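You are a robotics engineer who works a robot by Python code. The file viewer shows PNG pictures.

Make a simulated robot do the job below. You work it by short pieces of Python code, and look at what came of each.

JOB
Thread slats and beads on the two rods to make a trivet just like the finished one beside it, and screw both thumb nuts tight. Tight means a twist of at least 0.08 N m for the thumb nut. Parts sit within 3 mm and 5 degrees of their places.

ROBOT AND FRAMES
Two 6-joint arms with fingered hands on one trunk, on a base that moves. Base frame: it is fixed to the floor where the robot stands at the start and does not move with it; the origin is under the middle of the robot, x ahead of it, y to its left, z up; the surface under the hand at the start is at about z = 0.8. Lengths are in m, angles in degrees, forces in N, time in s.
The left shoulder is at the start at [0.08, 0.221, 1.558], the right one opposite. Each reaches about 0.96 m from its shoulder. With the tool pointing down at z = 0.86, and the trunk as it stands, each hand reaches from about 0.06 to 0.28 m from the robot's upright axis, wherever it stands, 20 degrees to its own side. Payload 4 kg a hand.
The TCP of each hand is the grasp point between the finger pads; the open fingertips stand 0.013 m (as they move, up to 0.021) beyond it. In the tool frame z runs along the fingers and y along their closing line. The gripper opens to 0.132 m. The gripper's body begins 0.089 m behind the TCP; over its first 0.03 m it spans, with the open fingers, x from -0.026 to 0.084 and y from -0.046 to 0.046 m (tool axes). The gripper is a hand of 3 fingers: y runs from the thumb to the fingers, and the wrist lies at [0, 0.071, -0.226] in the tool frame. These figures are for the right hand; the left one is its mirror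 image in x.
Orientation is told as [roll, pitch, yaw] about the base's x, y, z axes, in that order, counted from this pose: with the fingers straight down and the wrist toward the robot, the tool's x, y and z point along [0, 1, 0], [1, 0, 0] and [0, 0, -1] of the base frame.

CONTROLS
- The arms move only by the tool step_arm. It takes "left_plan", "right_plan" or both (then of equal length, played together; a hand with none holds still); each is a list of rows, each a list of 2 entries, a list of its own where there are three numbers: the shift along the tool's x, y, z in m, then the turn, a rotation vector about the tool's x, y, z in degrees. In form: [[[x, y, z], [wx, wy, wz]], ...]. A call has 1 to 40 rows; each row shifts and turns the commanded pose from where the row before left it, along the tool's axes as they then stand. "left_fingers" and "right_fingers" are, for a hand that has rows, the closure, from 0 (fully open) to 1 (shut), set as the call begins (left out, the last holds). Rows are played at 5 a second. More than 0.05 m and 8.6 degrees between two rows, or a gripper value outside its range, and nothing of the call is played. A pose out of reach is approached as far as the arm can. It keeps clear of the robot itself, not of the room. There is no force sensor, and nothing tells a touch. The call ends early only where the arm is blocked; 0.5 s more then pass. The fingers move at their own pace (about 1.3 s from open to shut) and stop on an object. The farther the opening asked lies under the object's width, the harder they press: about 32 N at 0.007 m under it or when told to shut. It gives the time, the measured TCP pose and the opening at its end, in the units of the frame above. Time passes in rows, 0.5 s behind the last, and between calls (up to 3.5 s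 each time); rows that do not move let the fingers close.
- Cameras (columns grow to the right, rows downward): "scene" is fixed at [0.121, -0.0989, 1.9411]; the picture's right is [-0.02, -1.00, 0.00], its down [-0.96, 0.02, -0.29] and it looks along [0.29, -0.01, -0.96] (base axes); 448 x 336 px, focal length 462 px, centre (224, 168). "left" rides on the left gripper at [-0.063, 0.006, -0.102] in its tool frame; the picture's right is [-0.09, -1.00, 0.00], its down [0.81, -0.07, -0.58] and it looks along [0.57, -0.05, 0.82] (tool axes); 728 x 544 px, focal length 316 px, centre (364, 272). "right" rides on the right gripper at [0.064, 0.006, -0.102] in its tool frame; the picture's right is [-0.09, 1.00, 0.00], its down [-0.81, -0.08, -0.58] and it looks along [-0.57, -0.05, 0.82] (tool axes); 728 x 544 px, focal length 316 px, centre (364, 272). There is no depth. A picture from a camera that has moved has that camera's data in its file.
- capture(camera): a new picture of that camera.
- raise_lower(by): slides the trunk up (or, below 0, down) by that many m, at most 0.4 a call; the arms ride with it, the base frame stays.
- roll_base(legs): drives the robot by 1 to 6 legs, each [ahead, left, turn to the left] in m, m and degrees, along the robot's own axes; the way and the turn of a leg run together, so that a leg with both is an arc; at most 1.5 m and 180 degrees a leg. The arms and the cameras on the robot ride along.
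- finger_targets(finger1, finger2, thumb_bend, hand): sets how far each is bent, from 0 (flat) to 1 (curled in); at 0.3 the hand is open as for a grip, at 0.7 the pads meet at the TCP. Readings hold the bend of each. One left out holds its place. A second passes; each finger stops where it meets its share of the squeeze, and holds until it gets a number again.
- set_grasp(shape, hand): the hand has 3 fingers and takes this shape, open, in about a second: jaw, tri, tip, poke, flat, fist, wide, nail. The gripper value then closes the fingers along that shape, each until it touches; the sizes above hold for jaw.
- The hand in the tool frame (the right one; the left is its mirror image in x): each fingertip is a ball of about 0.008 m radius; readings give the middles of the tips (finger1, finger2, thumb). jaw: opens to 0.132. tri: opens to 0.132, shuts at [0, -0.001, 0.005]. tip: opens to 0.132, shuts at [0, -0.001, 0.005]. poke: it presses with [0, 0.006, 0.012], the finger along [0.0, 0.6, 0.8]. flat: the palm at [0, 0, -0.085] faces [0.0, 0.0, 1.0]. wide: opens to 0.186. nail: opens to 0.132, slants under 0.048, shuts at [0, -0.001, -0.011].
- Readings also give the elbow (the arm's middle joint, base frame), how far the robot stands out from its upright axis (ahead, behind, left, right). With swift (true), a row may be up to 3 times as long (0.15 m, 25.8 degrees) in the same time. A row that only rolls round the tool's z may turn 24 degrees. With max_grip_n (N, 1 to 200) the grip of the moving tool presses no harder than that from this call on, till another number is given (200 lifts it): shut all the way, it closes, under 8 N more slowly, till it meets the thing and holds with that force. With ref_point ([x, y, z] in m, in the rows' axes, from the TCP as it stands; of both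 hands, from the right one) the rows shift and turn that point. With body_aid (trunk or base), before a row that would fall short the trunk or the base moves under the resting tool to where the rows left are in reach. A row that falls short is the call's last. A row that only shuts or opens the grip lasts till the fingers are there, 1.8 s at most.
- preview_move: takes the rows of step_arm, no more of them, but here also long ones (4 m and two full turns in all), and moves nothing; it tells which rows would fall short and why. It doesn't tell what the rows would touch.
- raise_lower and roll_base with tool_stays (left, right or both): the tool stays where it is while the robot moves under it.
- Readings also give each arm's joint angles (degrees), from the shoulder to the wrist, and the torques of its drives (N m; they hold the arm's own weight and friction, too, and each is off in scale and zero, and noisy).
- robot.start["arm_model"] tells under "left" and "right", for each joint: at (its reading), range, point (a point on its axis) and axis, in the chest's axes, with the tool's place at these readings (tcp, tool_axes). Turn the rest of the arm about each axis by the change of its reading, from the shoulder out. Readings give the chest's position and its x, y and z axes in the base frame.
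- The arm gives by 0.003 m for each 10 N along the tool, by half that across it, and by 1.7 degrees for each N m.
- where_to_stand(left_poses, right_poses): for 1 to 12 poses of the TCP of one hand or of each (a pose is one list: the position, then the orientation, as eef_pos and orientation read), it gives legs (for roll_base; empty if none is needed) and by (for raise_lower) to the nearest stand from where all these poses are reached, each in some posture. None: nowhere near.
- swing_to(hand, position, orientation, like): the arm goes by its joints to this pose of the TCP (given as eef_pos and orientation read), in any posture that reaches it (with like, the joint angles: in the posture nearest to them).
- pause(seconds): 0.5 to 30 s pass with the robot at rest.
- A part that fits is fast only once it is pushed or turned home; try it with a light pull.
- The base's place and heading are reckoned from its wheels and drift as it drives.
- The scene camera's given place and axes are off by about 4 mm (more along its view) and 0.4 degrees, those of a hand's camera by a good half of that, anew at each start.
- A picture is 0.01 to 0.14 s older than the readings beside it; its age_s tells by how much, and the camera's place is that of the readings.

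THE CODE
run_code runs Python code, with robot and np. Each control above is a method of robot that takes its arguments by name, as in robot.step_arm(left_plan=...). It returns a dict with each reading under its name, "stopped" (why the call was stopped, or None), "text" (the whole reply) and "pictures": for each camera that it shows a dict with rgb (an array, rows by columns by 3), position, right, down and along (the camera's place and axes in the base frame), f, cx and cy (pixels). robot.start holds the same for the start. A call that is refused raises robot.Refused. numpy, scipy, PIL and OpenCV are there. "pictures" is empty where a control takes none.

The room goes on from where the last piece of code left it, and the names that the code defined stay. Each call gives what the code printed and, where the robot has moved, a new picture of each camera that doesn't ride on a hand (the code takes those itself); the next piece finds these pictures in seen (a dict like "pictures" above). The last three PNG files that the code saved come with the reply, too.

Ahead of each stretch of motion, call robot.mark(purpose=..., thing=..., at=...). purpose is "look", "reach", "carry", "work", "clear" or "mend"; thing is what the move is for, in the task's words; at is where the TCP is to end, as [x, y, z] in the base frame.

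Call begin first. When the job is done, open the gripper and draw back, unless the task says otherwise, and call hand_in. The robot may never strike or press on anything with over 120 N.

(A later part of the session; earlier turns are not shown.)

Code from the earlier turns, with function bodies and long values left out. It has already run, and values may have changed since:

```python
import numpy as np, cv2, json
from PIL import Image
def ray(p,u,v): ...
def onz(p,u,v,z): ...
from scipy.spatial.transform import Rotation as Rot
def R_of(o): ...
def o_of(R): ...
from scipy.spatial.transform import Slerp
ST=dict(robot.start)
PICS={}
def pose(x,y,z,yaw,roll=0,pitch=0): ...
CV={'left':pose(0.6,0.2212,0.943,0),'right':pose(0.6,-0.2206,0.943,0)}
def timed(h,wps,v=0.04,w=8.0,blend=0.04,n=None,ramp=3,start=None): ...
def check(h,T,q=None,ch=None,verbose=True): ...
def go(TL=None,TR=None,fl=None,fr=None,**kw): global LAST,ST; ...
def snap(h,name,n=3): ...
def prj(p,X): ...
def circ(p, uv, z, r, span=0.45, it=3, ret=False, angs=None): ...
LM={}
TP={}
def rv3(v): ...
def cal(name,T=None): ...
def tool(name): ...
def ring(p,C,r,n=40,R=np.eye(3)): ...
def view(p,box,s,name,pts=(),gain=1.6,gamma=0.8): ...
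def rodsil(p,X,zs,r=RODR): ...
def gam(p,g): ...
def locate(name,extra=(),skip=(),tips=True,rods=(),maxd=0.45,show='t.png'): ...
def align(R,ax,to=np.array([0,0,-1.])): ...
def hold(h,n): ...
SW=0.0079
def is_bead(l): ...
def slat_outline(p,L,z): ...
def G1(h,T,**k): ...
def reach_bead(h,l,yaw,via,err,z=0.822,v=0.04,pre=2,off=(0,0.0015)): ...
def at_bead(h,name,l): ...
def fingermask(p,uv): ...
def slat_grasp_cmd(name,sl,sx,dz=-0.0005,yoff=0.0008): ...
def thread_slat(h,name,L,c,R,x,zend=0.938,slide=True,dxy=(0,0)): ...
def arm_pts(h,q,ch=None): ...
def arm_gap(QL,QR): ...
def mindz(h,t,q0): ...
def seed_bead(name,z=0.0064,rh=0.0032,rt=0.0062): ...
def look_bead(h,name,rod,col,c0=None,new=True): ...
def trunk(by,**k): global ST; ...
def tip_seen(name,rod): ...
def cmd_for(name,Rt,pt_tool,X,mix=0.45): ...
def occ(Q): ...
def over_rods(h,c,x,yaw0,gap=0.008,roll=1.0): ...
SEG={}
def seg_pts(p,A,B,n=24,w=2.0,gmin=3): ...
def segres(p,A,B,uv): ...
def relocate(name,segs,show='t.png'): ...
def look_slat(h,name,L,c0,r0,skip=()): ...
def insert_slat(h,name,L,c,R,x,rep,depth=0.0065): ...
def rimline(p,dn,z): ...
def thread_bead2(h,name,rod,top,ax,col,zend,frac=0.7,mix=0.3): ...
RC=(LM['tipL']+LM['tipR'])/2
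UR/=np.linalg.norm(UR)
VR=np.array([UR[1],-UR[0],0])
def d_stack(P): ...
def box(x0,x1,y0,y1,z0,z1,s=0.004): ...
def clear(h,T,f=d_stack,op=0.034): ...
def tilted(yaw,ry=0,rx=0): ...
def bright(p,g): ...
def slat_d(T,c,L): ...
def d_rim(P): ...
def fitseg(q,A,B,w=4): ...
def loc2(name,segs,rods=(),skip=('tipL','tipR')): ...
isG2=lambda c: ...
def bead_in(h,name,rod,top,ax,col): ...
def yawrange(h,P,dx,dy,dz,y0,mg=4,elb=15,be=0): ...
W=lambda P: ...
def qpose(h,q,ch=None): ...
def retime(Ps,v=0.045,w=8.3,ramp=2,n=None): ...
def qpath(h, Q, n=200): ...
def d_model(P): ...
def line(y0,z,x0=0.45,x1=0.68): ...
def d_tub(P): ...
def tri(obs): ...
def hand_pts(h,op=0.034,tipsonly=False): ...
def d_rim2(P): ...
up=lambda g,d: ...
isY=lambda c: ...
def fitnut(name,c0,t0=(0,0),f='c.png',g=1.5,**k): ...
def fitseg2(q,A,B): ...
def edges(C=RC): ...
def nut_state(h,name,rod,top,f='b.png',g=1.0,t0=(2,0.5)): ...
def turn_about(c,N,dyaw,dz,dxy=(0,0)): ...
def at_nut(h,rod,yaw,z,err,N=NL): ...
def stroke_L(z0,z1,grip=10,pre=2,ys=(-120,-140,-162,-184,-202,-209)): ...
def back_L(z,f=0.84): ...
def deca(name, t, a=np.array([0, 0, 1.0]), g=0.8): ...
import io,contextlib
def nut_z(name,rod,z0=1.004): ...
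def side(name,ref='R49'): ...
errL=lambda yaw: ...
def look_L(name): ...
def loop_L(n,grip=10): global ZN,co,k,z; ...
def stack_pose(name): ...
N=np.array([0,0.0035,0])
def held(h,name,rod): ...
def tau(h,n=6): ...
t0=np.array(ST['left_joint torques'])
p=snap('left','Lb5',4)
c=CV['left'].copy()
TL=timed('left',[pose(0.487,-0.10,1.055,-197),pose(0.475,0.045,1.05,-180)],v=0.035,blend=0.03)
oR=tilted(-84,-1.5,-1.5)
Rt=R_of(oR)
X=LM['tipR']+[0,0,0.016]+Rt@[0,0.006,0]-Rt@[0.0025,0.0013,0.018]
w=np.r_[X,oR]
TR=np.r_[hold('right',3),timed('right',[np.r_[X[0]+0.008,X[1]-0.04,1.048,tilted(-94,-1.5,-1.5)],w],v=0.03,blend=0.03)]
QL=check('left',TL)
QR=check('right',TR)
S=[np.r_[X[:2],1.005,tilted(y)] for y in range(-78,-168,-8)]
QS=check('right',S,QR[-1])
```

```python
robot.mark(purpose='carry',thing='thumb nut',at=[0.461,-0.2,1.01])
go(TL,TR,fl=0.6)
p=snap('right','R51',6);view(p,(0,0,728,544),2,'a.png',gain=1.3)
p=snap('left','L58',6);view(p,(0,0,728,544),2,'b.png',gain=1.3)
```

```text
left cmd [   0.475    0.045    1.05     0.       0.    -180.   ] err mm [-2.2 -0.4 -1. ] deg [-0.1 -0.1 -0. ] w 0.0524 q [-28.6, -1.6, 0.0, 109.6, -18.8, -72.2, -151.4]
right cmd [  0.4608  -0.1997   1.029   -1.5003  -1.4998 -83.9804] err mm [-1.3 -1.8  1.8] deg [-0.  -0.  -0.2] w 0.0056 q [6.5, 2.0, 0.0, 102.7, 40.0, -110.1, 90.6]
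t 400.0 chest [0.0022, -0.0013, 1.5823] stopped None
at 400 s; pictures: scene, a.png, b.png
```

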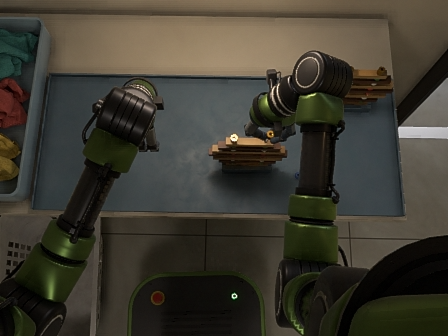

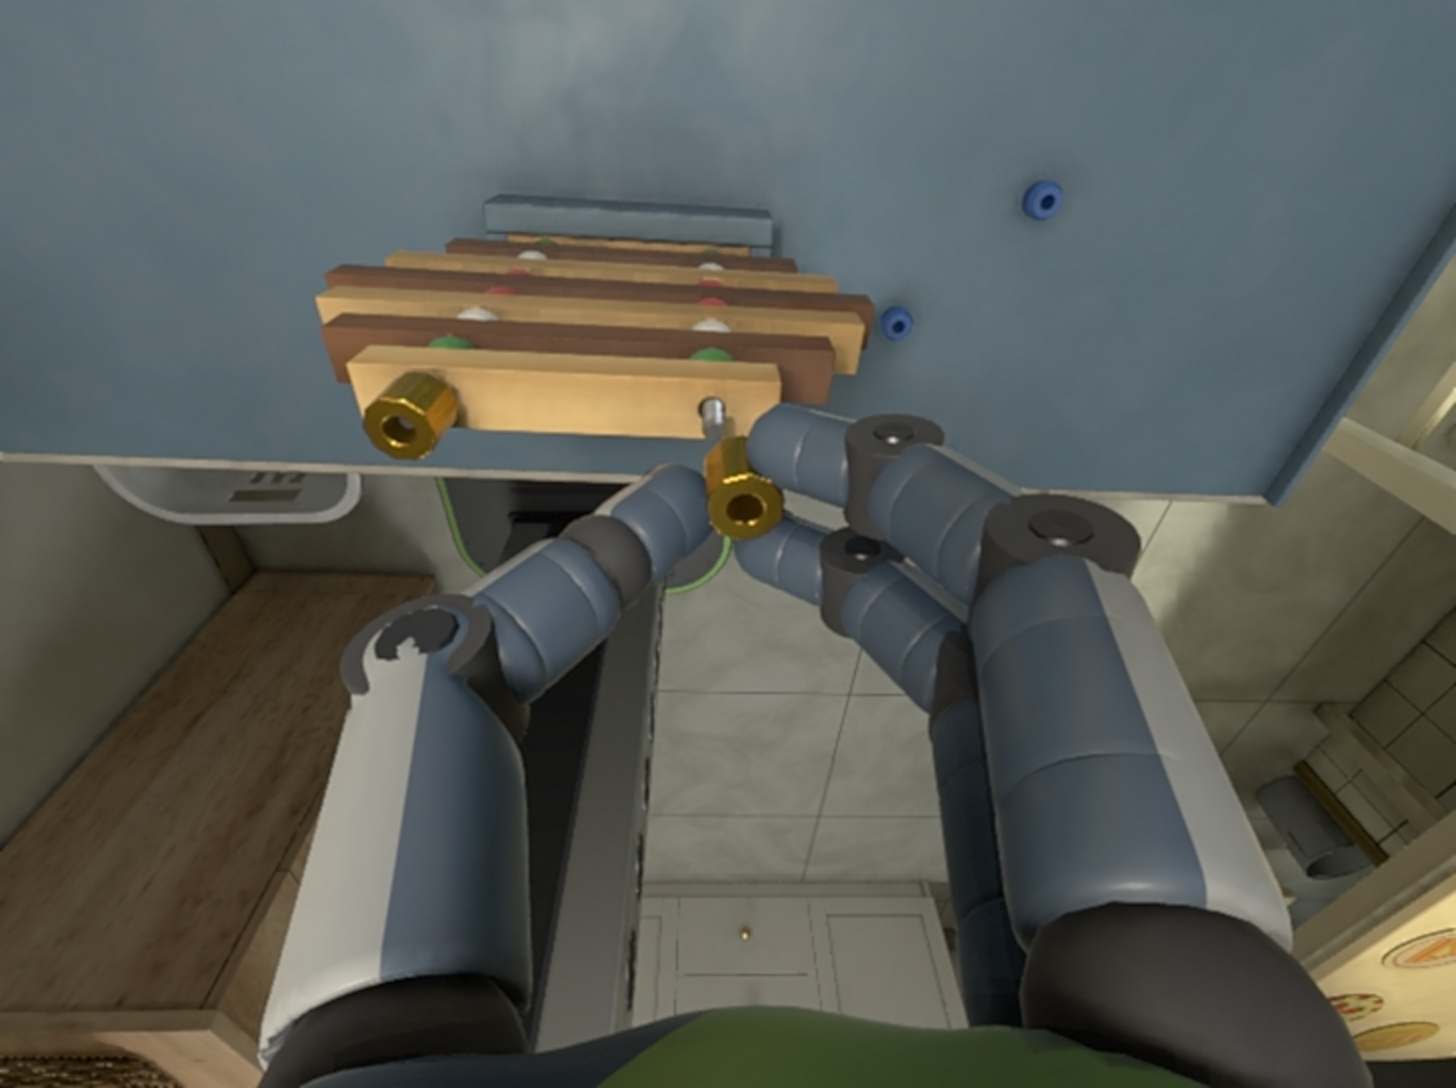

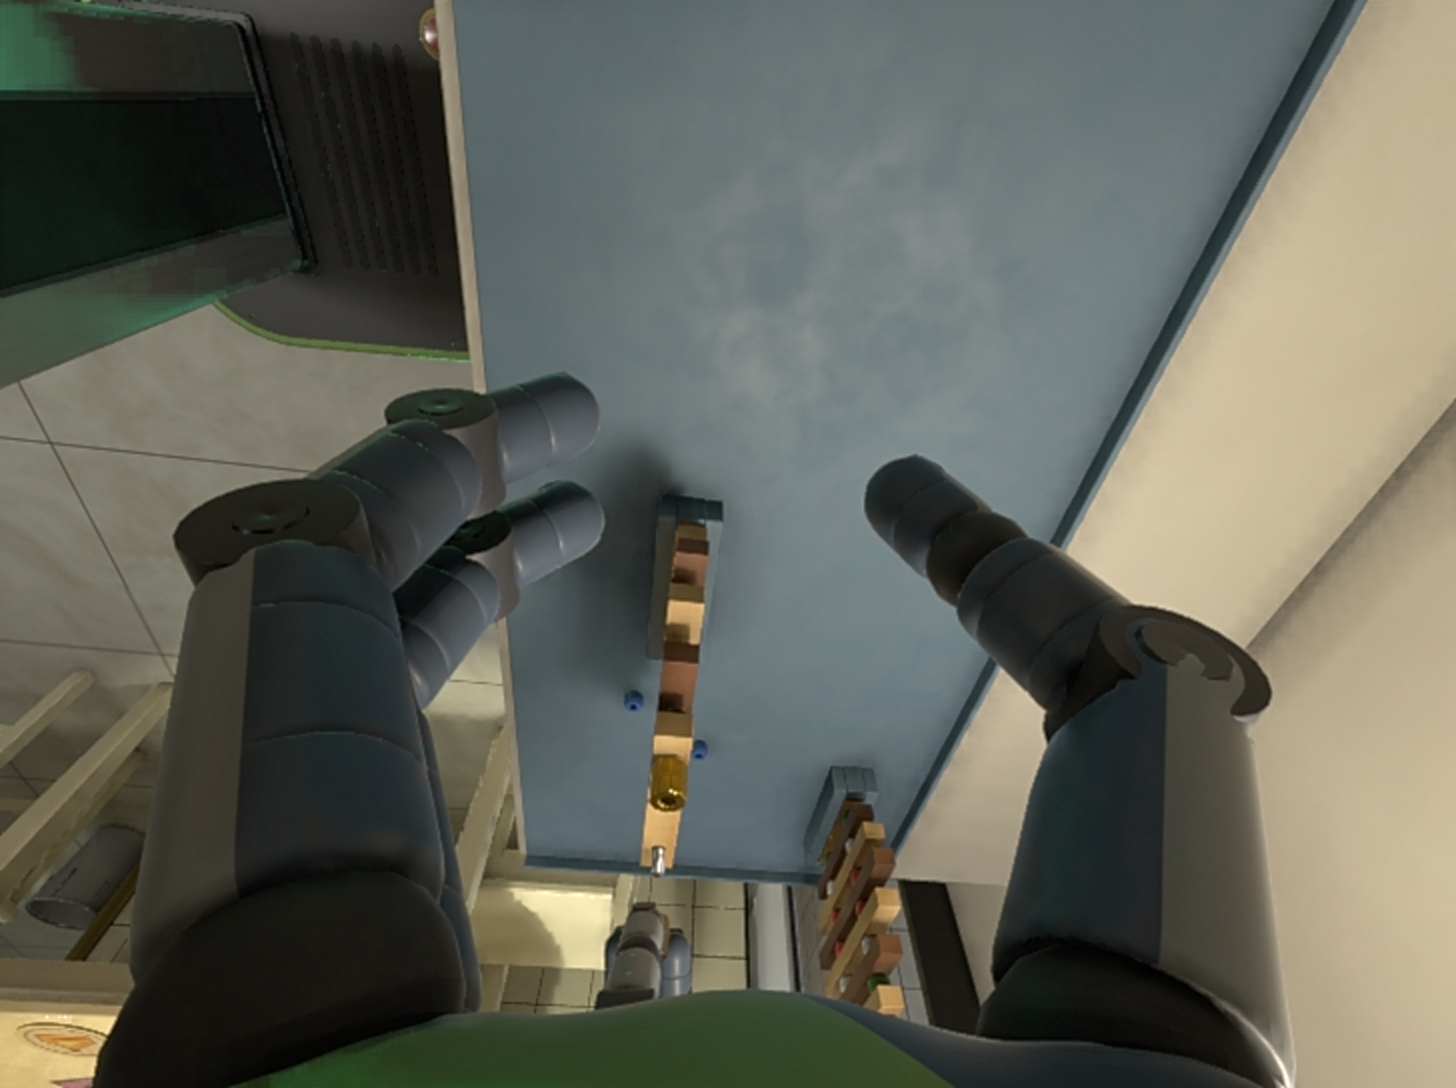

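```python
T=locate('R51',skip=('tipL','tipR'),show=None)
for k_ in range(2):T=relocate('R51',['front'],show=None)
q=cal('R51');NLp=LM['tipL']*[1,1,0]+[0,0,1.001]
c1,r1,e1=circ(gam(q,1.3),np.array([199.,213.5]),1.001,0.0075,span=0.25);c2,r2,e2=circ(gam(q,1.3),c1,1.001,0.0034,span=0.3);print('nut L',(onz(q,*c1,1.001)-NLp)*1e3,(onz(q,*c2,1.001)-NLp)*1e3,r1,r2)
X=onz(q,*c2,1.001);tt=T[1].T@(X-T[0]);aa=T[1].T@[0,0,-1.];co=deca('R51',tt,aa,g=1.5);print('corner',co,'world',(co[0]-o_of(T[1])[2])%36)
view(PICS['R51'],(170,175,240,240),12,'a.png',[ring(q,X,0.0079,10,R=rv3(np.radians([0,0,90-(co[0]-o_of(T[1])[2])])))],gain=1.5)
A,B,C=rodsil(q,LM['tipR'],np.linspace(0.985,0.995,8))
view(PICS['R51'],(335,180,405,280),12,'b.png',[ring(q,LM['tipR'],0.0019,20),A,B],gain=1.5)
top,ax,tl=fitnut('R51',(0.0025,0.0016,0.002),(1.5,1.5),'c.png',g=1.3)
```

```text
R51 ['B1', 'B2'] max res 0.4 d [-0.3  0.1 -0.1  0.3  0.6 -0.1] sd [0.32 0.32 0.43] true-cmd [-2.07 -1.81  1.78] [ 0.04  0.01 -0.17]
R51 relocated {'front': (11, -0.01)} sd [0.34 0.33 0.4 ] true-cmd [-2.08 -1.81  1.75] [ 0.04  0.01 -0.17]
R51 relocated {'front': (11, -0.01)} sd [0.34 0.33 0.4 ] true-cmd [-2.08 -1.81  1.75] [ 0.04  0.01 -0.17]
nut L [0.5222 0.2558 0.    ] [ 0.5905 -0.0943  0.    ] 0.007443594386241396 0.003364165627992987
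corner (28.4, 0.047) world 4.5525631070188695
top [2.48 1.56 1.33] tilt [3.3 1.1] bottom [ 2.78  0.64 17.3 ] med 1.07 n 172
at 400 s; pictures: a.png, b.png, c.png
```

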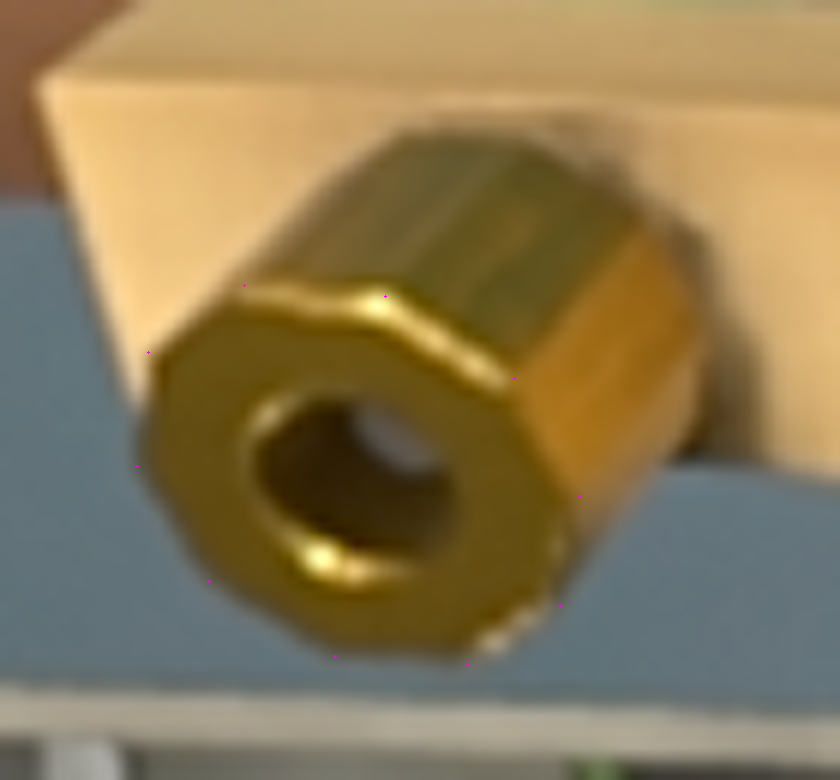

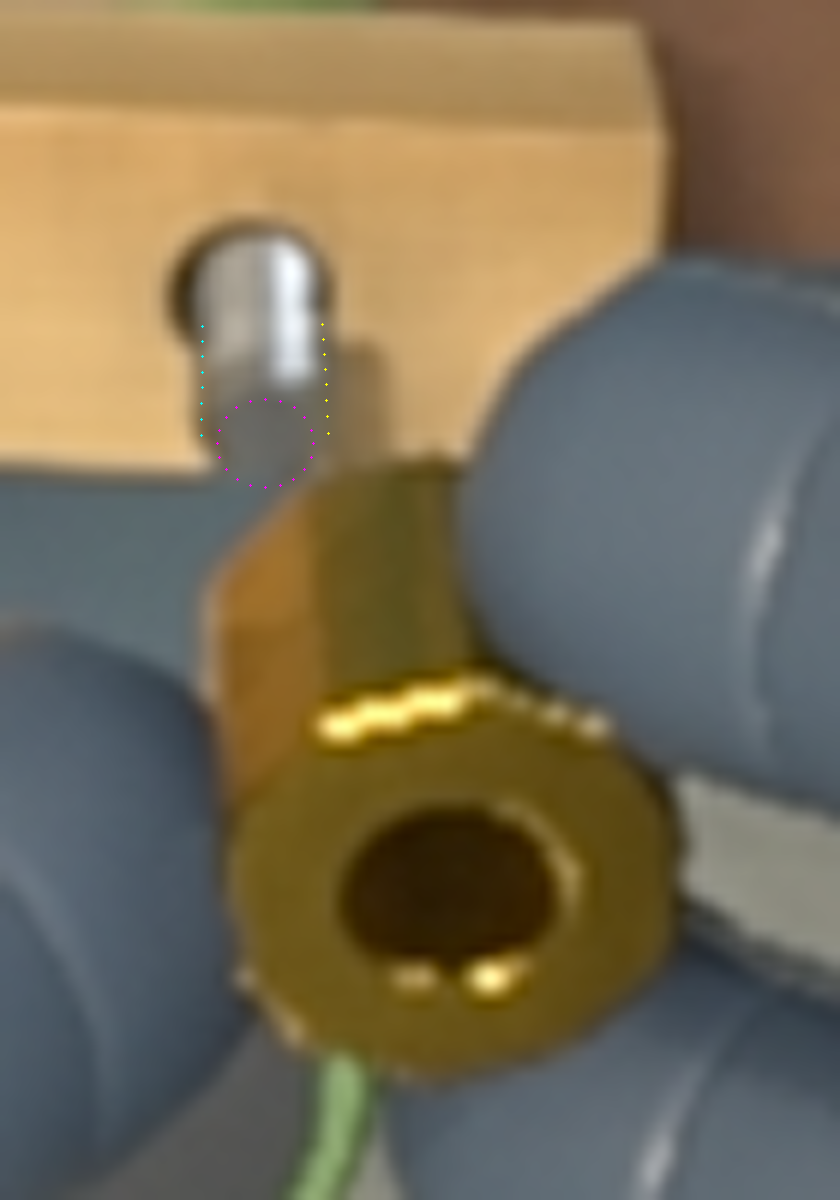

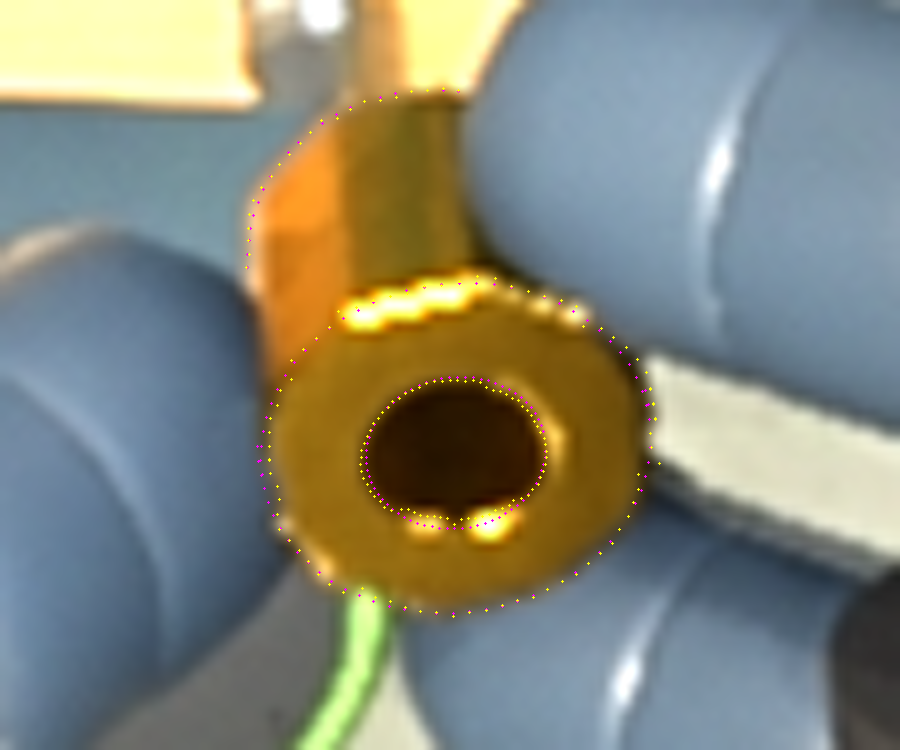

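```python
for n_,c0 in(('R43',(0.0005,0.0004,0.005)),('R44',(0.0027,0.0018,0.0013)),('R45',(0.0027,0.0016,0.0013)),('R51',(0.0025,0.0016,0.0013))):
    q=gam(tool(n_),1.3);uv=prj(q,np.array(c0));c1,r1,e1=circ(q,uv,0.003,0.0075,span=0.2);c2,r2,e2=circ(q,c1,0.003,0.0034,span=0.3)
    print(n_,c1.round(2),round(r1*2e3,2),round(e1,2),c2.round(2),round(r2*2e3,2),'depth for 15.1:',round((0.003+0.102)*15.1/(r1*2e3)*1e3-102,1))
TP['R51']=(TP['R51'][0]-[0.00045,0.0001,0],TP['R51'][1]);q=cal('R51')
eR=RC-UR*0.0522;eR[2]=0.985;eD=RC-UR*0.0698;eD[2]=0.96;eA=RC-UR*0.083;eA[2]=0.935;eL=RC+UR*0.0522;eL[2]=0.985
S={}
S['rf']=fitseg2(q,eR+VR*SW+UR*0.003,eR+VR*SW+UR*0.07);S['rn']=fitseg2(q,eR-VR*SW+UR*0.028,eR-VR*SW+UR*0.07);S['re']=fitseg2(q,eR+VR*0.007,eR+VR*0.001)
S['rd']=fitseg2(q,eD+VR*0.006,eD-VR*0.005);S['ra']=fitseg2(q,eA+VR*0.006,eA-VR*0.006);S['rl']=fitseg2(q,eL+VR*0.006,eL-VR*0.005)
for k_ in S:SEG[k_]=S[k_][:2]
view(PICS['R51'],(150,130,450,260),5,'a.png',[np.concatenate([s[2] for s in S.values()])],gain=1.2)
```

```text
R43 [369.68 253.7 ] 14.54 0.12 [369.86 254.09] 6.67 depth for 15.1: 7.0
R44 [373.26 253.72] 15.42 0.08 [373.07 253.82] 6.91 depth for 15.1: 0.8
R45 [372.75 254.38] 14.85 0.14 [372.43 254.67] 6.81 depth for 15.1: 4.8
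R51 [372.75 254.29] 14.94 0.12 [372.53 254.22] 6.64 depth for 15.1: 4.1
20 0.7; 20 0.02; 20 0.0; 
21 0.89; 21 0.02; 21 -0.0; 
Traceback (most recent call last):
  File "code169", line 8, in <module>
    S['rf']=fitseg2(q,eR+VR*SW+UR*0.003,eR+VR*SW+UR*0.07);S['rn']=fitseg2(q,eR-VR*SW+UR*0.028,eR-VR*SW+UR*0.07);S['re']=fitseg2(q,eR+VR*0.007,eR+VR*0.001)
                                                                                                                        ~~~~~~~^^^^^^^^^^^^^^^^^^^^^^^^^^^
  File "code148", line 8, in fitseg2
    E=seg_pts(q,A,B);P=np.array([onz(q,*e,A[2]) for e in E]);u=(B-A)/np.linalg.norm(B-A);n=np.array([u[1],-u[0],0]);d=np.median((P-A)@n);A=A+n*d;B=B+n*d
                                                                                                                                 ~^~
ValueError: operands could not be broadcast together with shapes (0,) (3,)
at 400 s; pictures: none, as the robot has not moved
```

```python
for k_,(A,B) in dict(rd=(eD+VR*0.007,eD-VR*0.002),ra=(eA+VR*0.006,eA-VR*0.006),rl=(eL+VR*0.006,eL-VR*0.005),rq=(RC*[1,1,0]-UR*0.091+[0,0,0.91]+VR*0.007,RC*[1,1,0]-UR*0.091+[0,0,0.91]-VR*0.003)).items():
    try:S[k_]=fitseg2(q,A,B)
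    except Exception as e:print(k_,'hidden')
for k_ in S:SEG[k_]=S[k_][:2]
view(PICS['R51'],(150,130,450,260),5,'a.png',[np.concatenate([s[2] for s in S.values()])],gain=1.2)
SEGS=['front']+list(S);print(SEGS)
topN=np.array([0.0017,0.0015,0.0026]);bbN=np.array([0.0021,0.0006,0.0186]);axN=(bbN-topN)/np.linalg.norm(bbN-topN)
T=TP['R51'];Rt=Slerp([0,1],Rot.from_matrix([T[1],align(T[1],axN)]))(0.8).as_matrix();w=cmd_for('R51',Rt,bbN,LM['tipR']+[0,0,0.003],0.0);print(w-CV['right'])
w0=w.copy();w0[2]+=0.004;Tj=timed('right',[w0,w],v=0.005,w=2,ramp=1,blend=0.002);check('right',Tj)
G1('right',Tj)
p=snap('right','R52',6);T=loc2('R52',SEGS)
print('bottom - tip',(T[0]+T[1]@bbN-LM['tipR'])*1e3,'axis',T[1]@axN)
q=cal('R52');A,B,C=rodsil(q,LM['tipR'],np.linspace(0.985,0.995,8))
view(p,(170,150,450,290),5,'b.png',[np.concatenate([prj(q,np.linspace(*SEG[k_],12)) for k_ in SEGS[1:]]),A,B,ring(q,NLp,0.0035,20)],gain=1.2)
```

```text
19 0.68; 18 0.09; 17 0.02; 
24 1.11; 24 0.05; 24 -0.0; 
24 -1.17; 24 -0.14; 24 -0.02; 
23 0.2; 18 -0.0; 18 -0.0; 
['front', 'rf', 'rn', 'rd', 'ra', 'rl', 'rq']
[ 0.0003  0.0057 -0.0133  0.0576 -1.4035 -0.0023]
right 4 rows; min margin 6.0 at 0 [   6.    3.    0.  101.   39. -109.   91.] end [   4.    3.    0.  100.   38. -107.   90.]
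right cmd [  0.4611  -0.194    1.0156  -1.4427  -2.9033 -83.9826] err mm [-2.2 -2.1  1.5] deg [-0.1 -0.2 -0. ] w 0.0056 q [4.9, 1.5, 0.0, 101.2, 38.1, -107.6, 89.9]
t 401.8 chest [0.0022, -0.0012, 1.5822] stopped None
R52 ['B1', 'B2'] max res 0.3 d [-0.2  0.1  0.   0.3  0.4 -0. ] sd [0.31 0.32 0.42] true-cmd [-1.84 -2.09  1.84] [-0.06 -0.15  0.02]
R52 relocated {'front': (7, 0.11), 'rf': (18, 0.17), 'rn': (14, 0.01), 'rd': (3, 0.27), 'ra': (20, 0.04), 'rl': (21, 0.01), 'rq': (15, -0.02)} sd [0.15 0.15 0.18] true-cmd [-2.27 -2.67  1.94] [ 0.05 -0.25  0.01]
R52 relocated {'front': (7, 0.12), 'rf': (18, 0.16), 'rn': (15, -0.02), 'rd': (4, 0.25), 'ra': (20, 0.05), 'rl': (23, -0.01), 'rq': (15, 0.09)} sd [0.15 0.15 0.18] true-cmd [-2.28 -2.7   1.93] [ 0.06 -0.26  0.02]
R52 relocated {'front': (7, 0.12), 'rf': (18, 0.16), 'rn': (15, -0.02), 'rd': (4, 0.25), 'ra': (20, 0.04), 'rl': (23, -0.01), 'rq': (15, 0.1)} sd [0.15 0.15 0.18] true-cmd [-2.29 -2.7   1.93] [ 0.06 -0.26  0.02]
bottom - tip [ 0.3323 -0.7726  3.1867] axis [ 0.0037  0.0064 -1.    ]
at 402 s; pictures: scene, a.png, b.png
```

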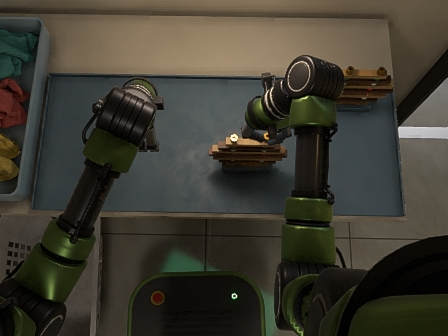

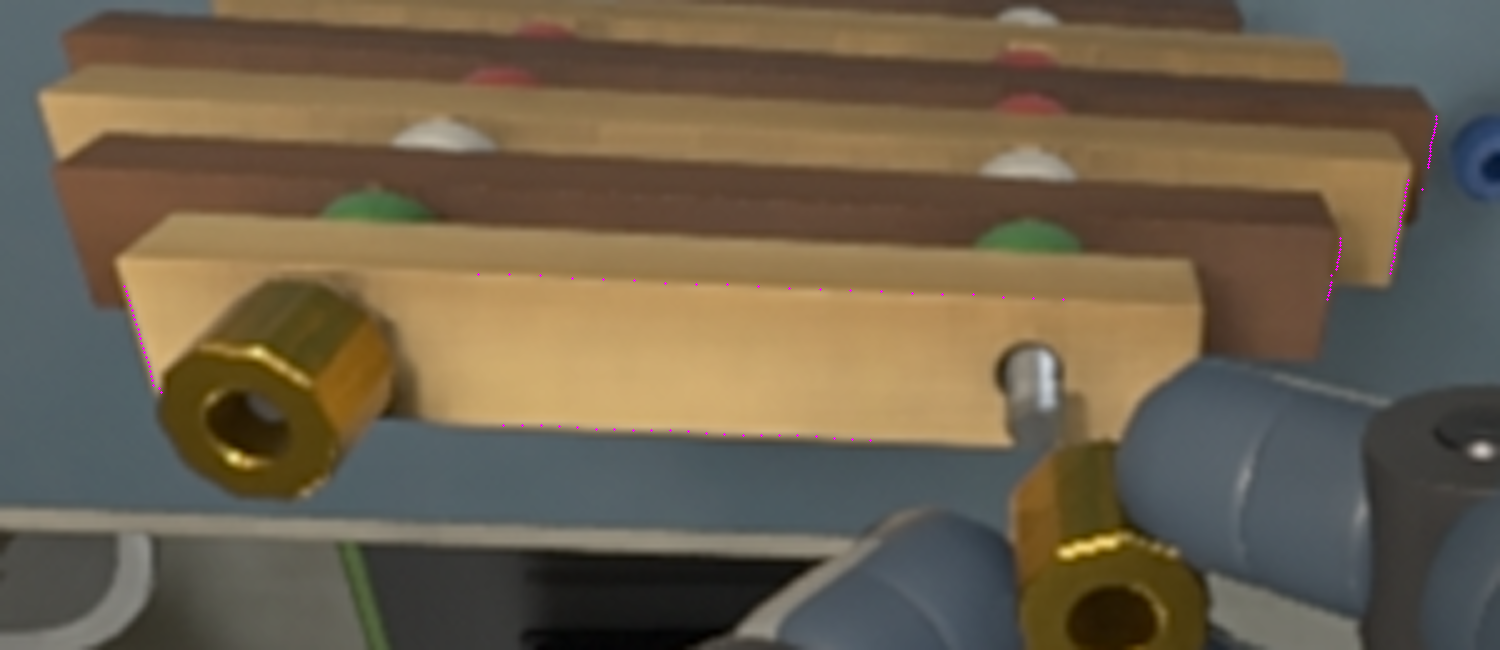

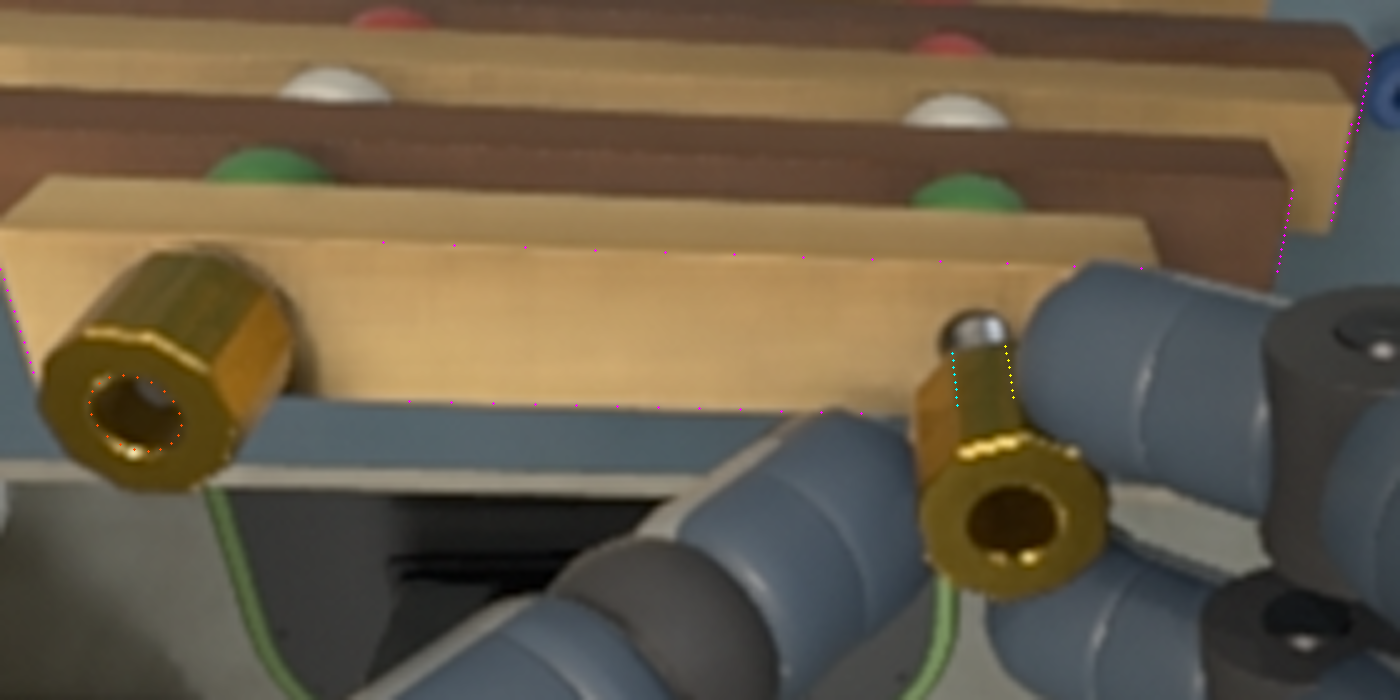

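```python
w1=CV['right'].copy();w1[:3]+=[-0.0003,0.0007,-0.0012];w2=w1.copy();w2[2]-=0.0055
G1('right',np.r_[timed('right',[w1],v=0.0015,w=1,ramp=0.6),timed('right',[w2],v=0.0015,ramp=0.6,start=w1)])
def held_R(name):
    p=snap('right',name,4)
    with contextlib.redirect_stdout(io.StringIO()): T=loc2(name,SEGS)
    q=gam(tool(name),1.3);c1,r1,e1=circ(q,prj(q,topN),0.003,0.0075,span=0.25);c2,r2,e2=circ(q,c1,0.003,0.0034,span=0.3)
    print(name,'true-cmd',((T[0]-p['cmd'][:3])*1e3).round(2),'top px',c2.round(2),'bottom-tip',((T[0]+T[1]@bbN-LM['tipR'])*1e3).round(2),'tips',np.array(ST['right_fingertips'])[:,1].round(4))
    view(p,(170,150,450,290),5,'b.png',gain=1.2)
held_R('R53')
```

```text
right cmd [  0.4608  -0.1933   1.0089  -1.4427  -2.9033 -83.9826] err mm [-1.9 -3.4  1.2] deg [-0.1 -0.2 -0. ] w 0.0056 q [4.8, 1.3, 0.0, 100.4, 37.9, -106.8, 89.2]
t 403.4 chest [0.0021, -0.0011, 1.5823] stopped None
R53 true-cmd [-2.87 -2.93  1.88] top px [372.64 254.27] bottom-tip [-0.55 -0.32 -3.56] tips [ 0.0108  0.0057 -0.0136]
at 403 s; pictures: scene, b.png
```

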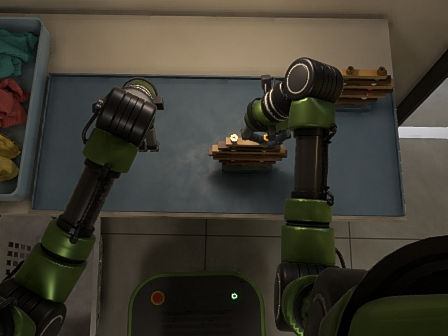

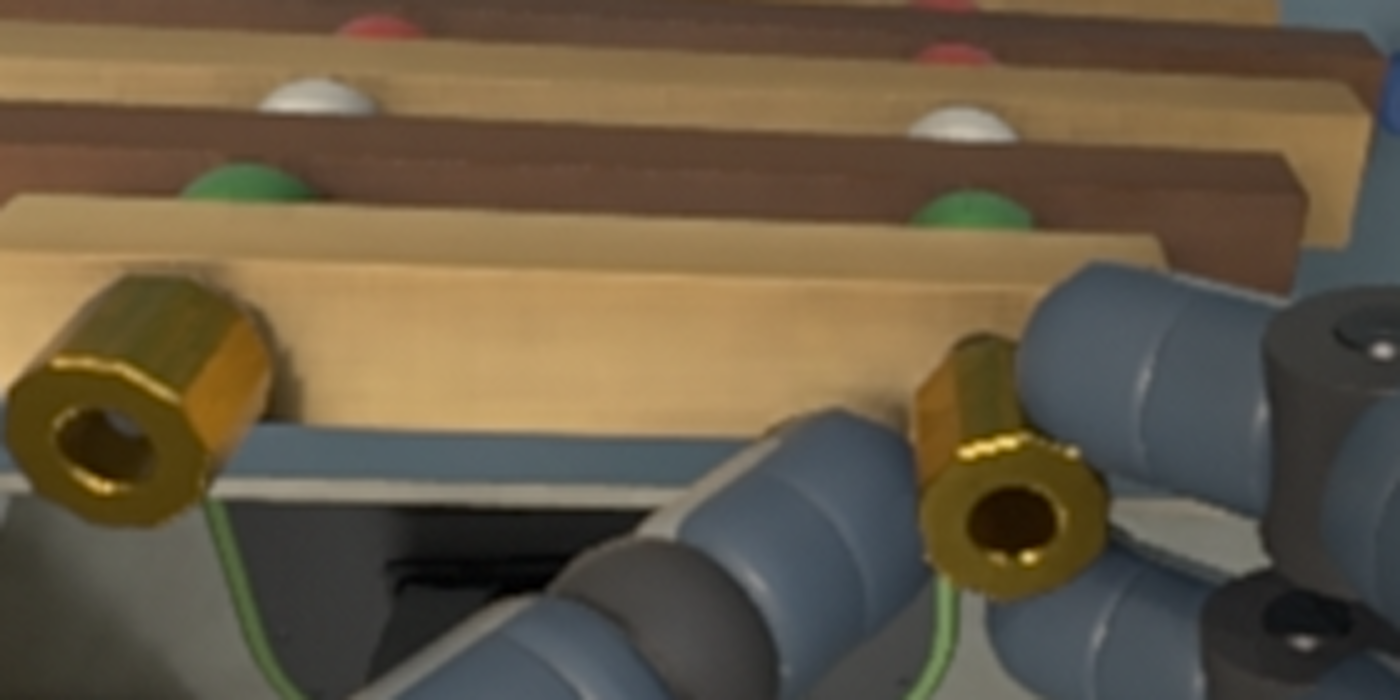

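```python
c=CV['right'].copy();N=np.array([0.0019,0.001,0.010])
ang=np.cumsum([0,3,6,8.4,8.4,8.4,8.4,8.4,8.4,8.4,7,4]);print(ang[-1])
TR=np.array([turn_about(c,N,-a,-0.0032*min(1,(i+1)/4)-0.0005*a/ang[-1],np.array([0.0003,0.0001])*min(1,(i+1)/2)) for i,a in enumerate(ang)])
check('right',TR)
robot.mark(purpose='work',thing='thumb nut',at=[0.461,-0.195,1.003])
G1('right',TR)
held_R('R54');view(PICS['R54'],(0,0,728,544),1,'a.png',gain=1.3)
```

```text
78.8
right 12 rows; min margin 8.9 at 11 [ -1.  -7.   0. 108.  12. -66. 163.] end [ -1.  -7.   0. 108.  12. -66. 163.]
right cmd [   0.4638   -0.1925    1.0052   -1.4427   -2.9033 -162.7826] err mm [-1.6 -2.8  2.9] deg [ 0.3 -0.  -0.3] w 0.0062 q [-0.6, -8.4, 0.0, 109.8, 12.1, -66.1, 162.7]
t 406.3 chest [0.0017, -0.0013, 1.5823] stopped None
R54 true-cmd [-1.75 -2.27  2.02] top px [372.51 254.37] bottom-tip [ 0.76  0.65 -7.15] tips [ 0.0108  0.0072 -0.0136]
at 406 s; pictures: scene, b.png, a.png
```

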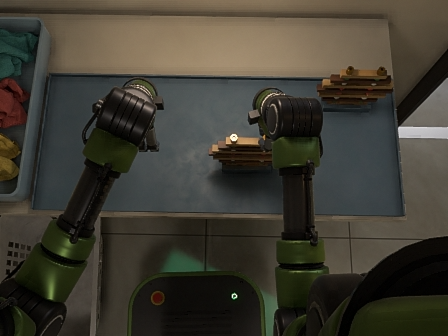

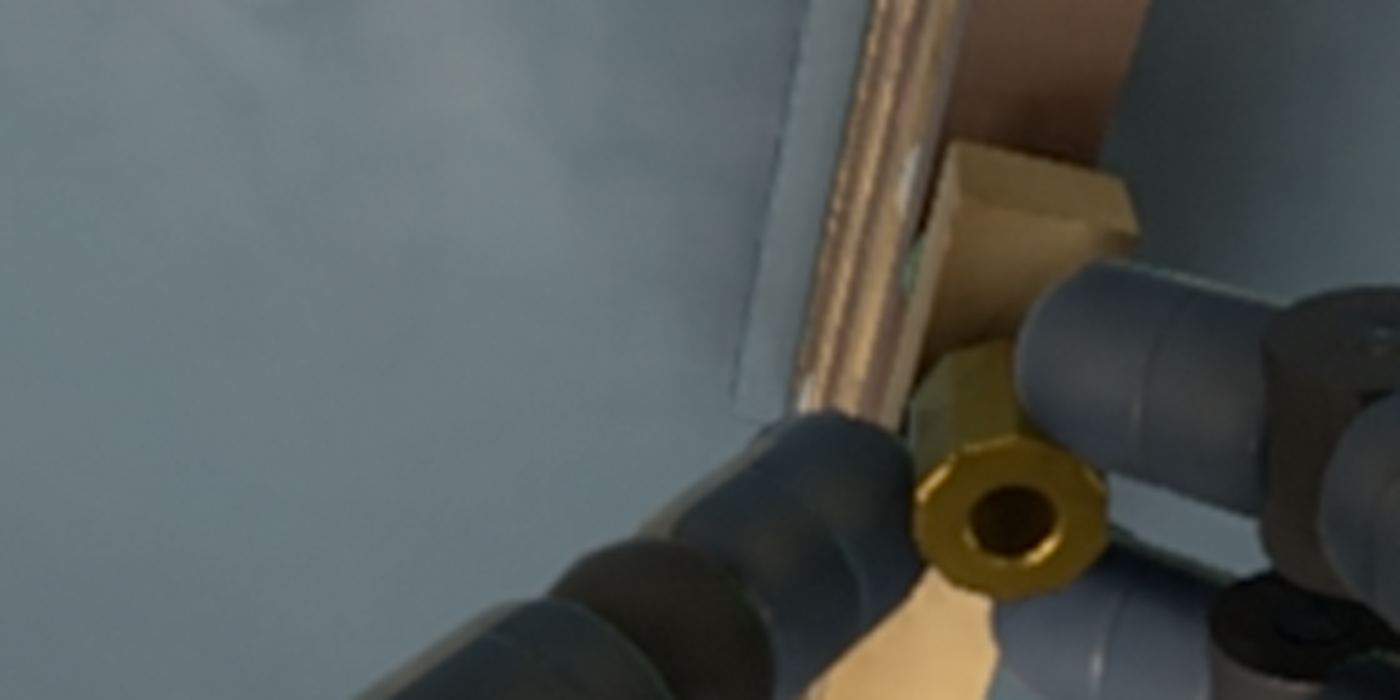

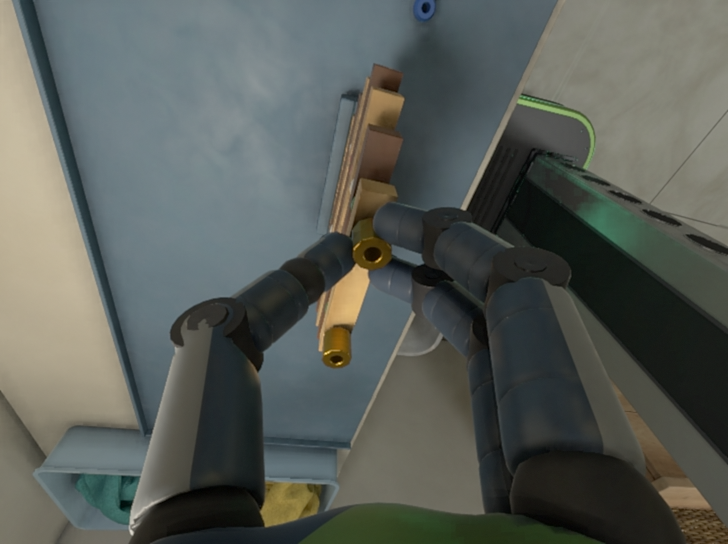

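```python
RY0,RY1=-77,-164
errR=lambda yaw:np.array([np.interp(yaw,[-163,-80],[-0.0018,-0.0023]),np.interp(yaw,[-163,-80],[-0.0023,-0.0025])])
NRt=np.array([0,0.003,0])
c=CV['right'].copy();a0=at_nut('right','tipR',c[5],1.0045,errR(c[5]),NRt)
TR=np.array([c,(c+a0)/2,a0]+[at_nut('right','tipR',y,1.0035,errR(y),NRt) for y in(-152,-130,-108,-86,-77)]);check('right',TR)
G1('right',TR,f=0.82)
def look_R(name,zn):
    snap('right',name,4)
    with contextlib.redirect_stdout(io.StringIO()): T=loc2(name,SEGS)
    q=gam(cal(name),1.3);uv=prj(q,LM['tipR']*[1,1,0]+[0,0,zn]);c1,r1,e1=circ(q,uv,zn,0.0075,span=0.3);c1,r1,e1=circ(q,c1,zn,0.0075,span=0.2);c2,r2,e2=circ(q,c1,zn,0.0034,span=0.3)
    d=ray(q,*c2);o=q['position'];s=((LM['tipR']-o)[:2]@d[:2])/(d[:2]@d[:2]);X=o+s*d;tt=T[1].T@(X-T[0]);co=deca(name,tt,g=1.3)
    print(name,'nut top z %.4f lat %.2f'%(X[2],np.linalg.norm((X-LM['tipR'])[:2])*1e3),'in tool',(tt*1e3).round(1),'corner',co,'true-cmd',((T[0]-PICS[name]['cmd'][:3])*1e3).round(1),end=' ')
    view(PICS[name],(140,160,450,300),4,'b.png',[ring(q,X,0.0034,20)],gain=1.2);return X[2],co[0]
ZR,coR=look_R('Rc0',1.005)
```

```text
right 8 rows; min margin 5.9 at 7 [   5.    3.    0.   96.   40. -109.   82.] end [   5.    3.    0.   96.   40. -109.   82.]
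right cmd [  0.462   -0.1918   1.0035   0.       0.     -77.    ] err mm [-1.6 -3.5  1.8] deg [ 0.1 -0.2 -0. ] w 0.0238 q [6.1, 2.2, 0.0, 98.0, 40.4, -110.0, 81.6]
t 409.4 chest [0.0021, -0.0012, 1.5823] stopped None
Rc0 nut top z 1.0050 lat 0.08 in tool [0.7 3.4 1.1] corner (20.7, 0.027) true-cmd [-3.  -2.3  2.6]
at 409 s; pictures: scene, b.png
```

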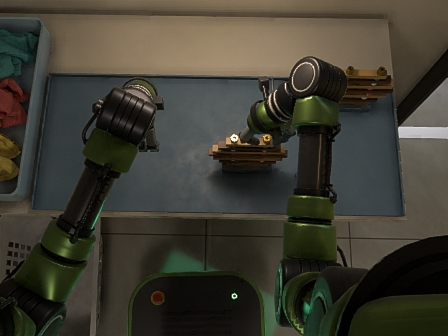

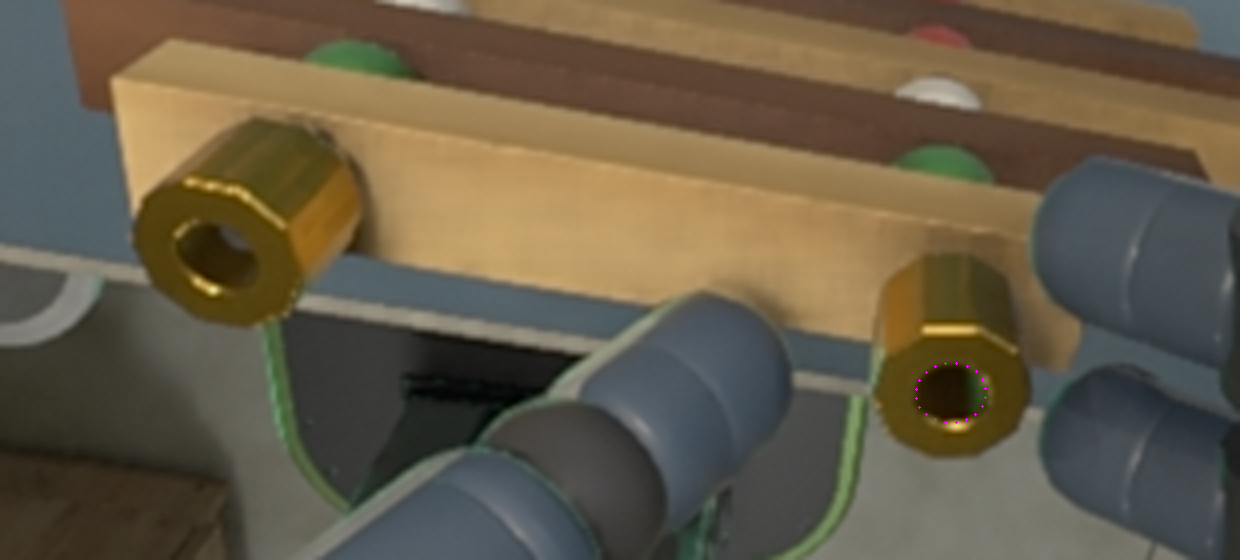

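```python
show=lambda *a:None
errR=lambda yaw:np.array([np.interp(yaw,[-163,-80],[-0.0018,-0.0026]),np.interp(yaw,[-163,-80],[-0.0023,-0.0023])])
def stroke_R(z0,z1,grip=10,pre=2,ys=(-87,-109,-132,-154,-164)):
    G1('right',np.r_[hold('right',pre),[at_nut('right','tipR',y,z0+(z1-z0)*(y-RY0)/(RY1-RY0),errR(y),NRt) for y in ys]],f=1.0,max_grip_n=grip)
def back_R(z,f=0.84):
    G1('right',np.r_[hold('right',1),[at_nut('right','tipR',y,z,errR(y),NRt) for y in(-154,-132,-109,-87,-77)]],f=f)
kR=0;zR=1.0033;TAU=[]
def loop_R(n,grip=10,zstop=1.0013):
    global kR,ZR,coR,zR
    for i in range(n):
        stroke_R(zR,zR-0.0004,grip);TAU.append((kR+1,grip,ST['right_joint torques'],ST['right_orientation']));zR=max(1.0018,zR-0.00015);back_R(zR);kR+=1
        ZR,c2=look_R('Rc%d'%kR,ZR);slip=(coR+87-c2+9)%36-9;coR=c2
        print('slip %.1f'%slip,'t',ST['time'],'tau',TAU[-1][2][4:])
        if ZR<zstop: break
loop_R(8)
```

```text
Rc1 nut top z 1.0050 lat 0.33 in tool [ 0.4  2.9 -0.4] corner (32.6, 0.029) true-cmd [-3.  -2.2  1.5] slip 3.1 t 414.7 tau [-0.52, 0.44, 0.36]
Rc2 nut top z 1.0049 lat 0.28 in tool [-0.1  3.3  0.3] corner (10.6, 0.032) true-cmd [-2.6 -1.7  2.2] slip 1.0 t 419.9 tau [-0.53, 0.65, 0.51]
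Rc3 nut top z 1.0046 lat 0.18 in tool [0.5 3.7 0.8] corner (18.9, 0.053) true-cmd [-3.3 -1.5  2.5] slip 6.7 t 425.4 tau [-0.68, 0.49, 0.45]
Rc4 nut top z 1.0044 lat 0.18 in tool [0.1 3.5 0.8] corner (1.9, 0.016) true-cmd [-2.8 -1.6  2.6] slip -4.0 t 430.9 tau [-0.42, 0.57, 0.51]
Rc5 nut top z 1.0041 lat 0.16 in tool [-0.1  3.7  1. ] corner (9.0, 0.051) true-cmd [-2.6 -1.4  2.6] slip 7.9 t 436.5 tau [-0.49, 0.44, 0.6]
Rc6 nut top z 1.0039 lat 0.16 in tool [-0.2  3.3  1.2] corner (15.1, 0.056) true-cmd [-2.5 -1.8  2.6] slip 8.9 t 441.6 tau [-0.69, 0.6, 0.43]
Rc7 nut top z 1.0037 lat 0.18 in tool [-0.6  3.2  0.8] corner (27.3, 0.044) true-cmd [-2.1 -1.8  2.3] slip 2.8 t 447.1 tau [-0.44, 0.48, 0.41]
Rc8 nut top z 1.0033 lat 0.13 in tool [-0.6  3.4  1.3] corner (5.5, 0.021) true-cmd [-2.1 -1.6  2.5] slip 0.8 t 452.2 tau [-0.45, 0.59, 0.4]
at 452 s; pictures: scene, b.png
```

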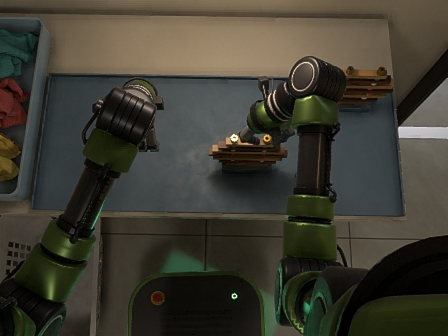

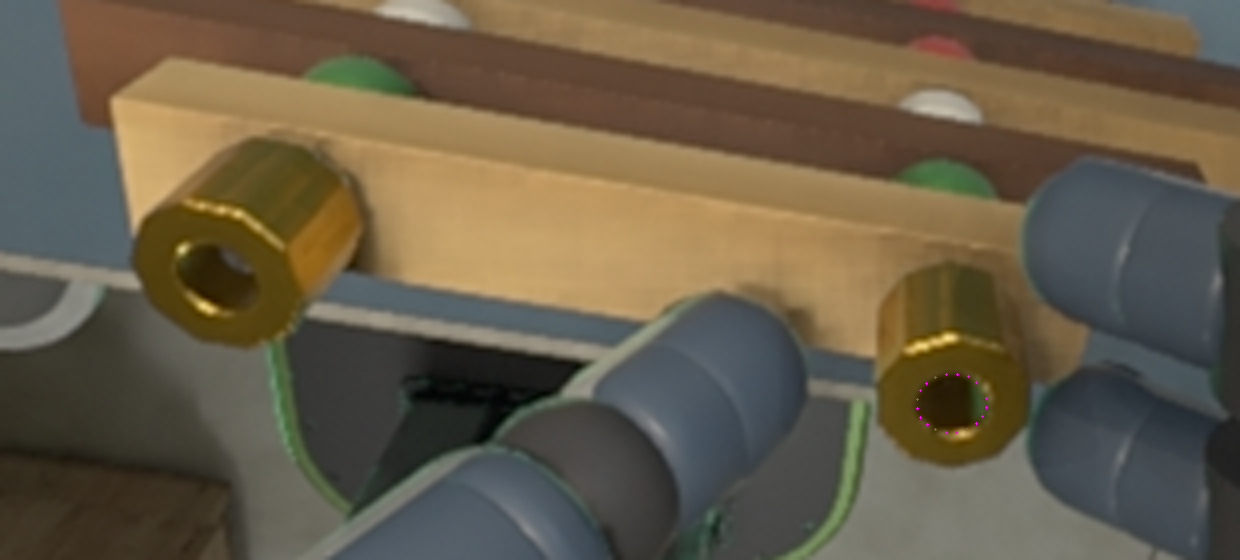

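```python
loop_R(8,zstop=1.0012)
```

```text
Rc9 nut top z 1.0030 lat 0.39 in tool [-0.3  3.3  1.2] corner (10.8, 0.048) true-cmd [-2.5 -1.6  2.3] slip 9.7 t 457.7 tau [-0.38, 0.61, 0.37]
Rc10 nut top z 1.0030 lat 0.25 in tool [-0.4  2.7  1.5] corner (20.0, 0.052) true-cmd [-2.2 -2.2  2.6] slip 5.8 t 463.1 tau [-0.42, 0.56, 0.49]
Rc11 nut top z 1.0024 lat 0.17 in tool [-0.4  3.3  1.9] corner (34.7, 0.023) true-cmd [-2.3 -1.8  2.6] slip 0.3 t 468.2 tau [-0.5, 0.58, 0.41]
Rc12 nut top z 1.0025 lat 0.14 in tool [-0.5  2.7  2.5] corner (7.9, 0.05) true-cmd [-2.  -2.3  3.1] slip 5.8 t 473.7 tau [-0.46, 0.43, 0.49]
Rc13 nut top z 1.0020 lat 0.16 in tool [-0.5  3.5  2.6] corner (9.4, 0.044) true-cmd [-2.3 -1.6  2.8] slip 13.5 t 479.2 tau [-0.42, 0.46, 0.49]
Rc14 nut top z 1.0019 lat 0.27 in tool [-0.2  2.6  2.8] corner (11.2, 0.03) true-cmd [-2.4 -2.4  2.9] slip 13.2 t 484.8 tau [-0.49, 0.56, 0.49]
Rc15 nut top z 1.0018 lat 0.19 in tool [-1.1  3.4  3. ] corner (26.1, 0.023) true-cmd [-1.7 -1.5  3. ] slip 0.1 t 490.3 tau [-0.41, 0.58, 0.5]
Rc16 nut top z 1.0014 lat 0.28 in tool [-0.6  2.9  3.9] corner (2.2, 0.048) true-cmd [-2.1 -2.   3.5] slip 2.9 t 495.7 tau [-0.33, 0.51, 0.5]
at 496 s; pictures: scene, b.png
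```

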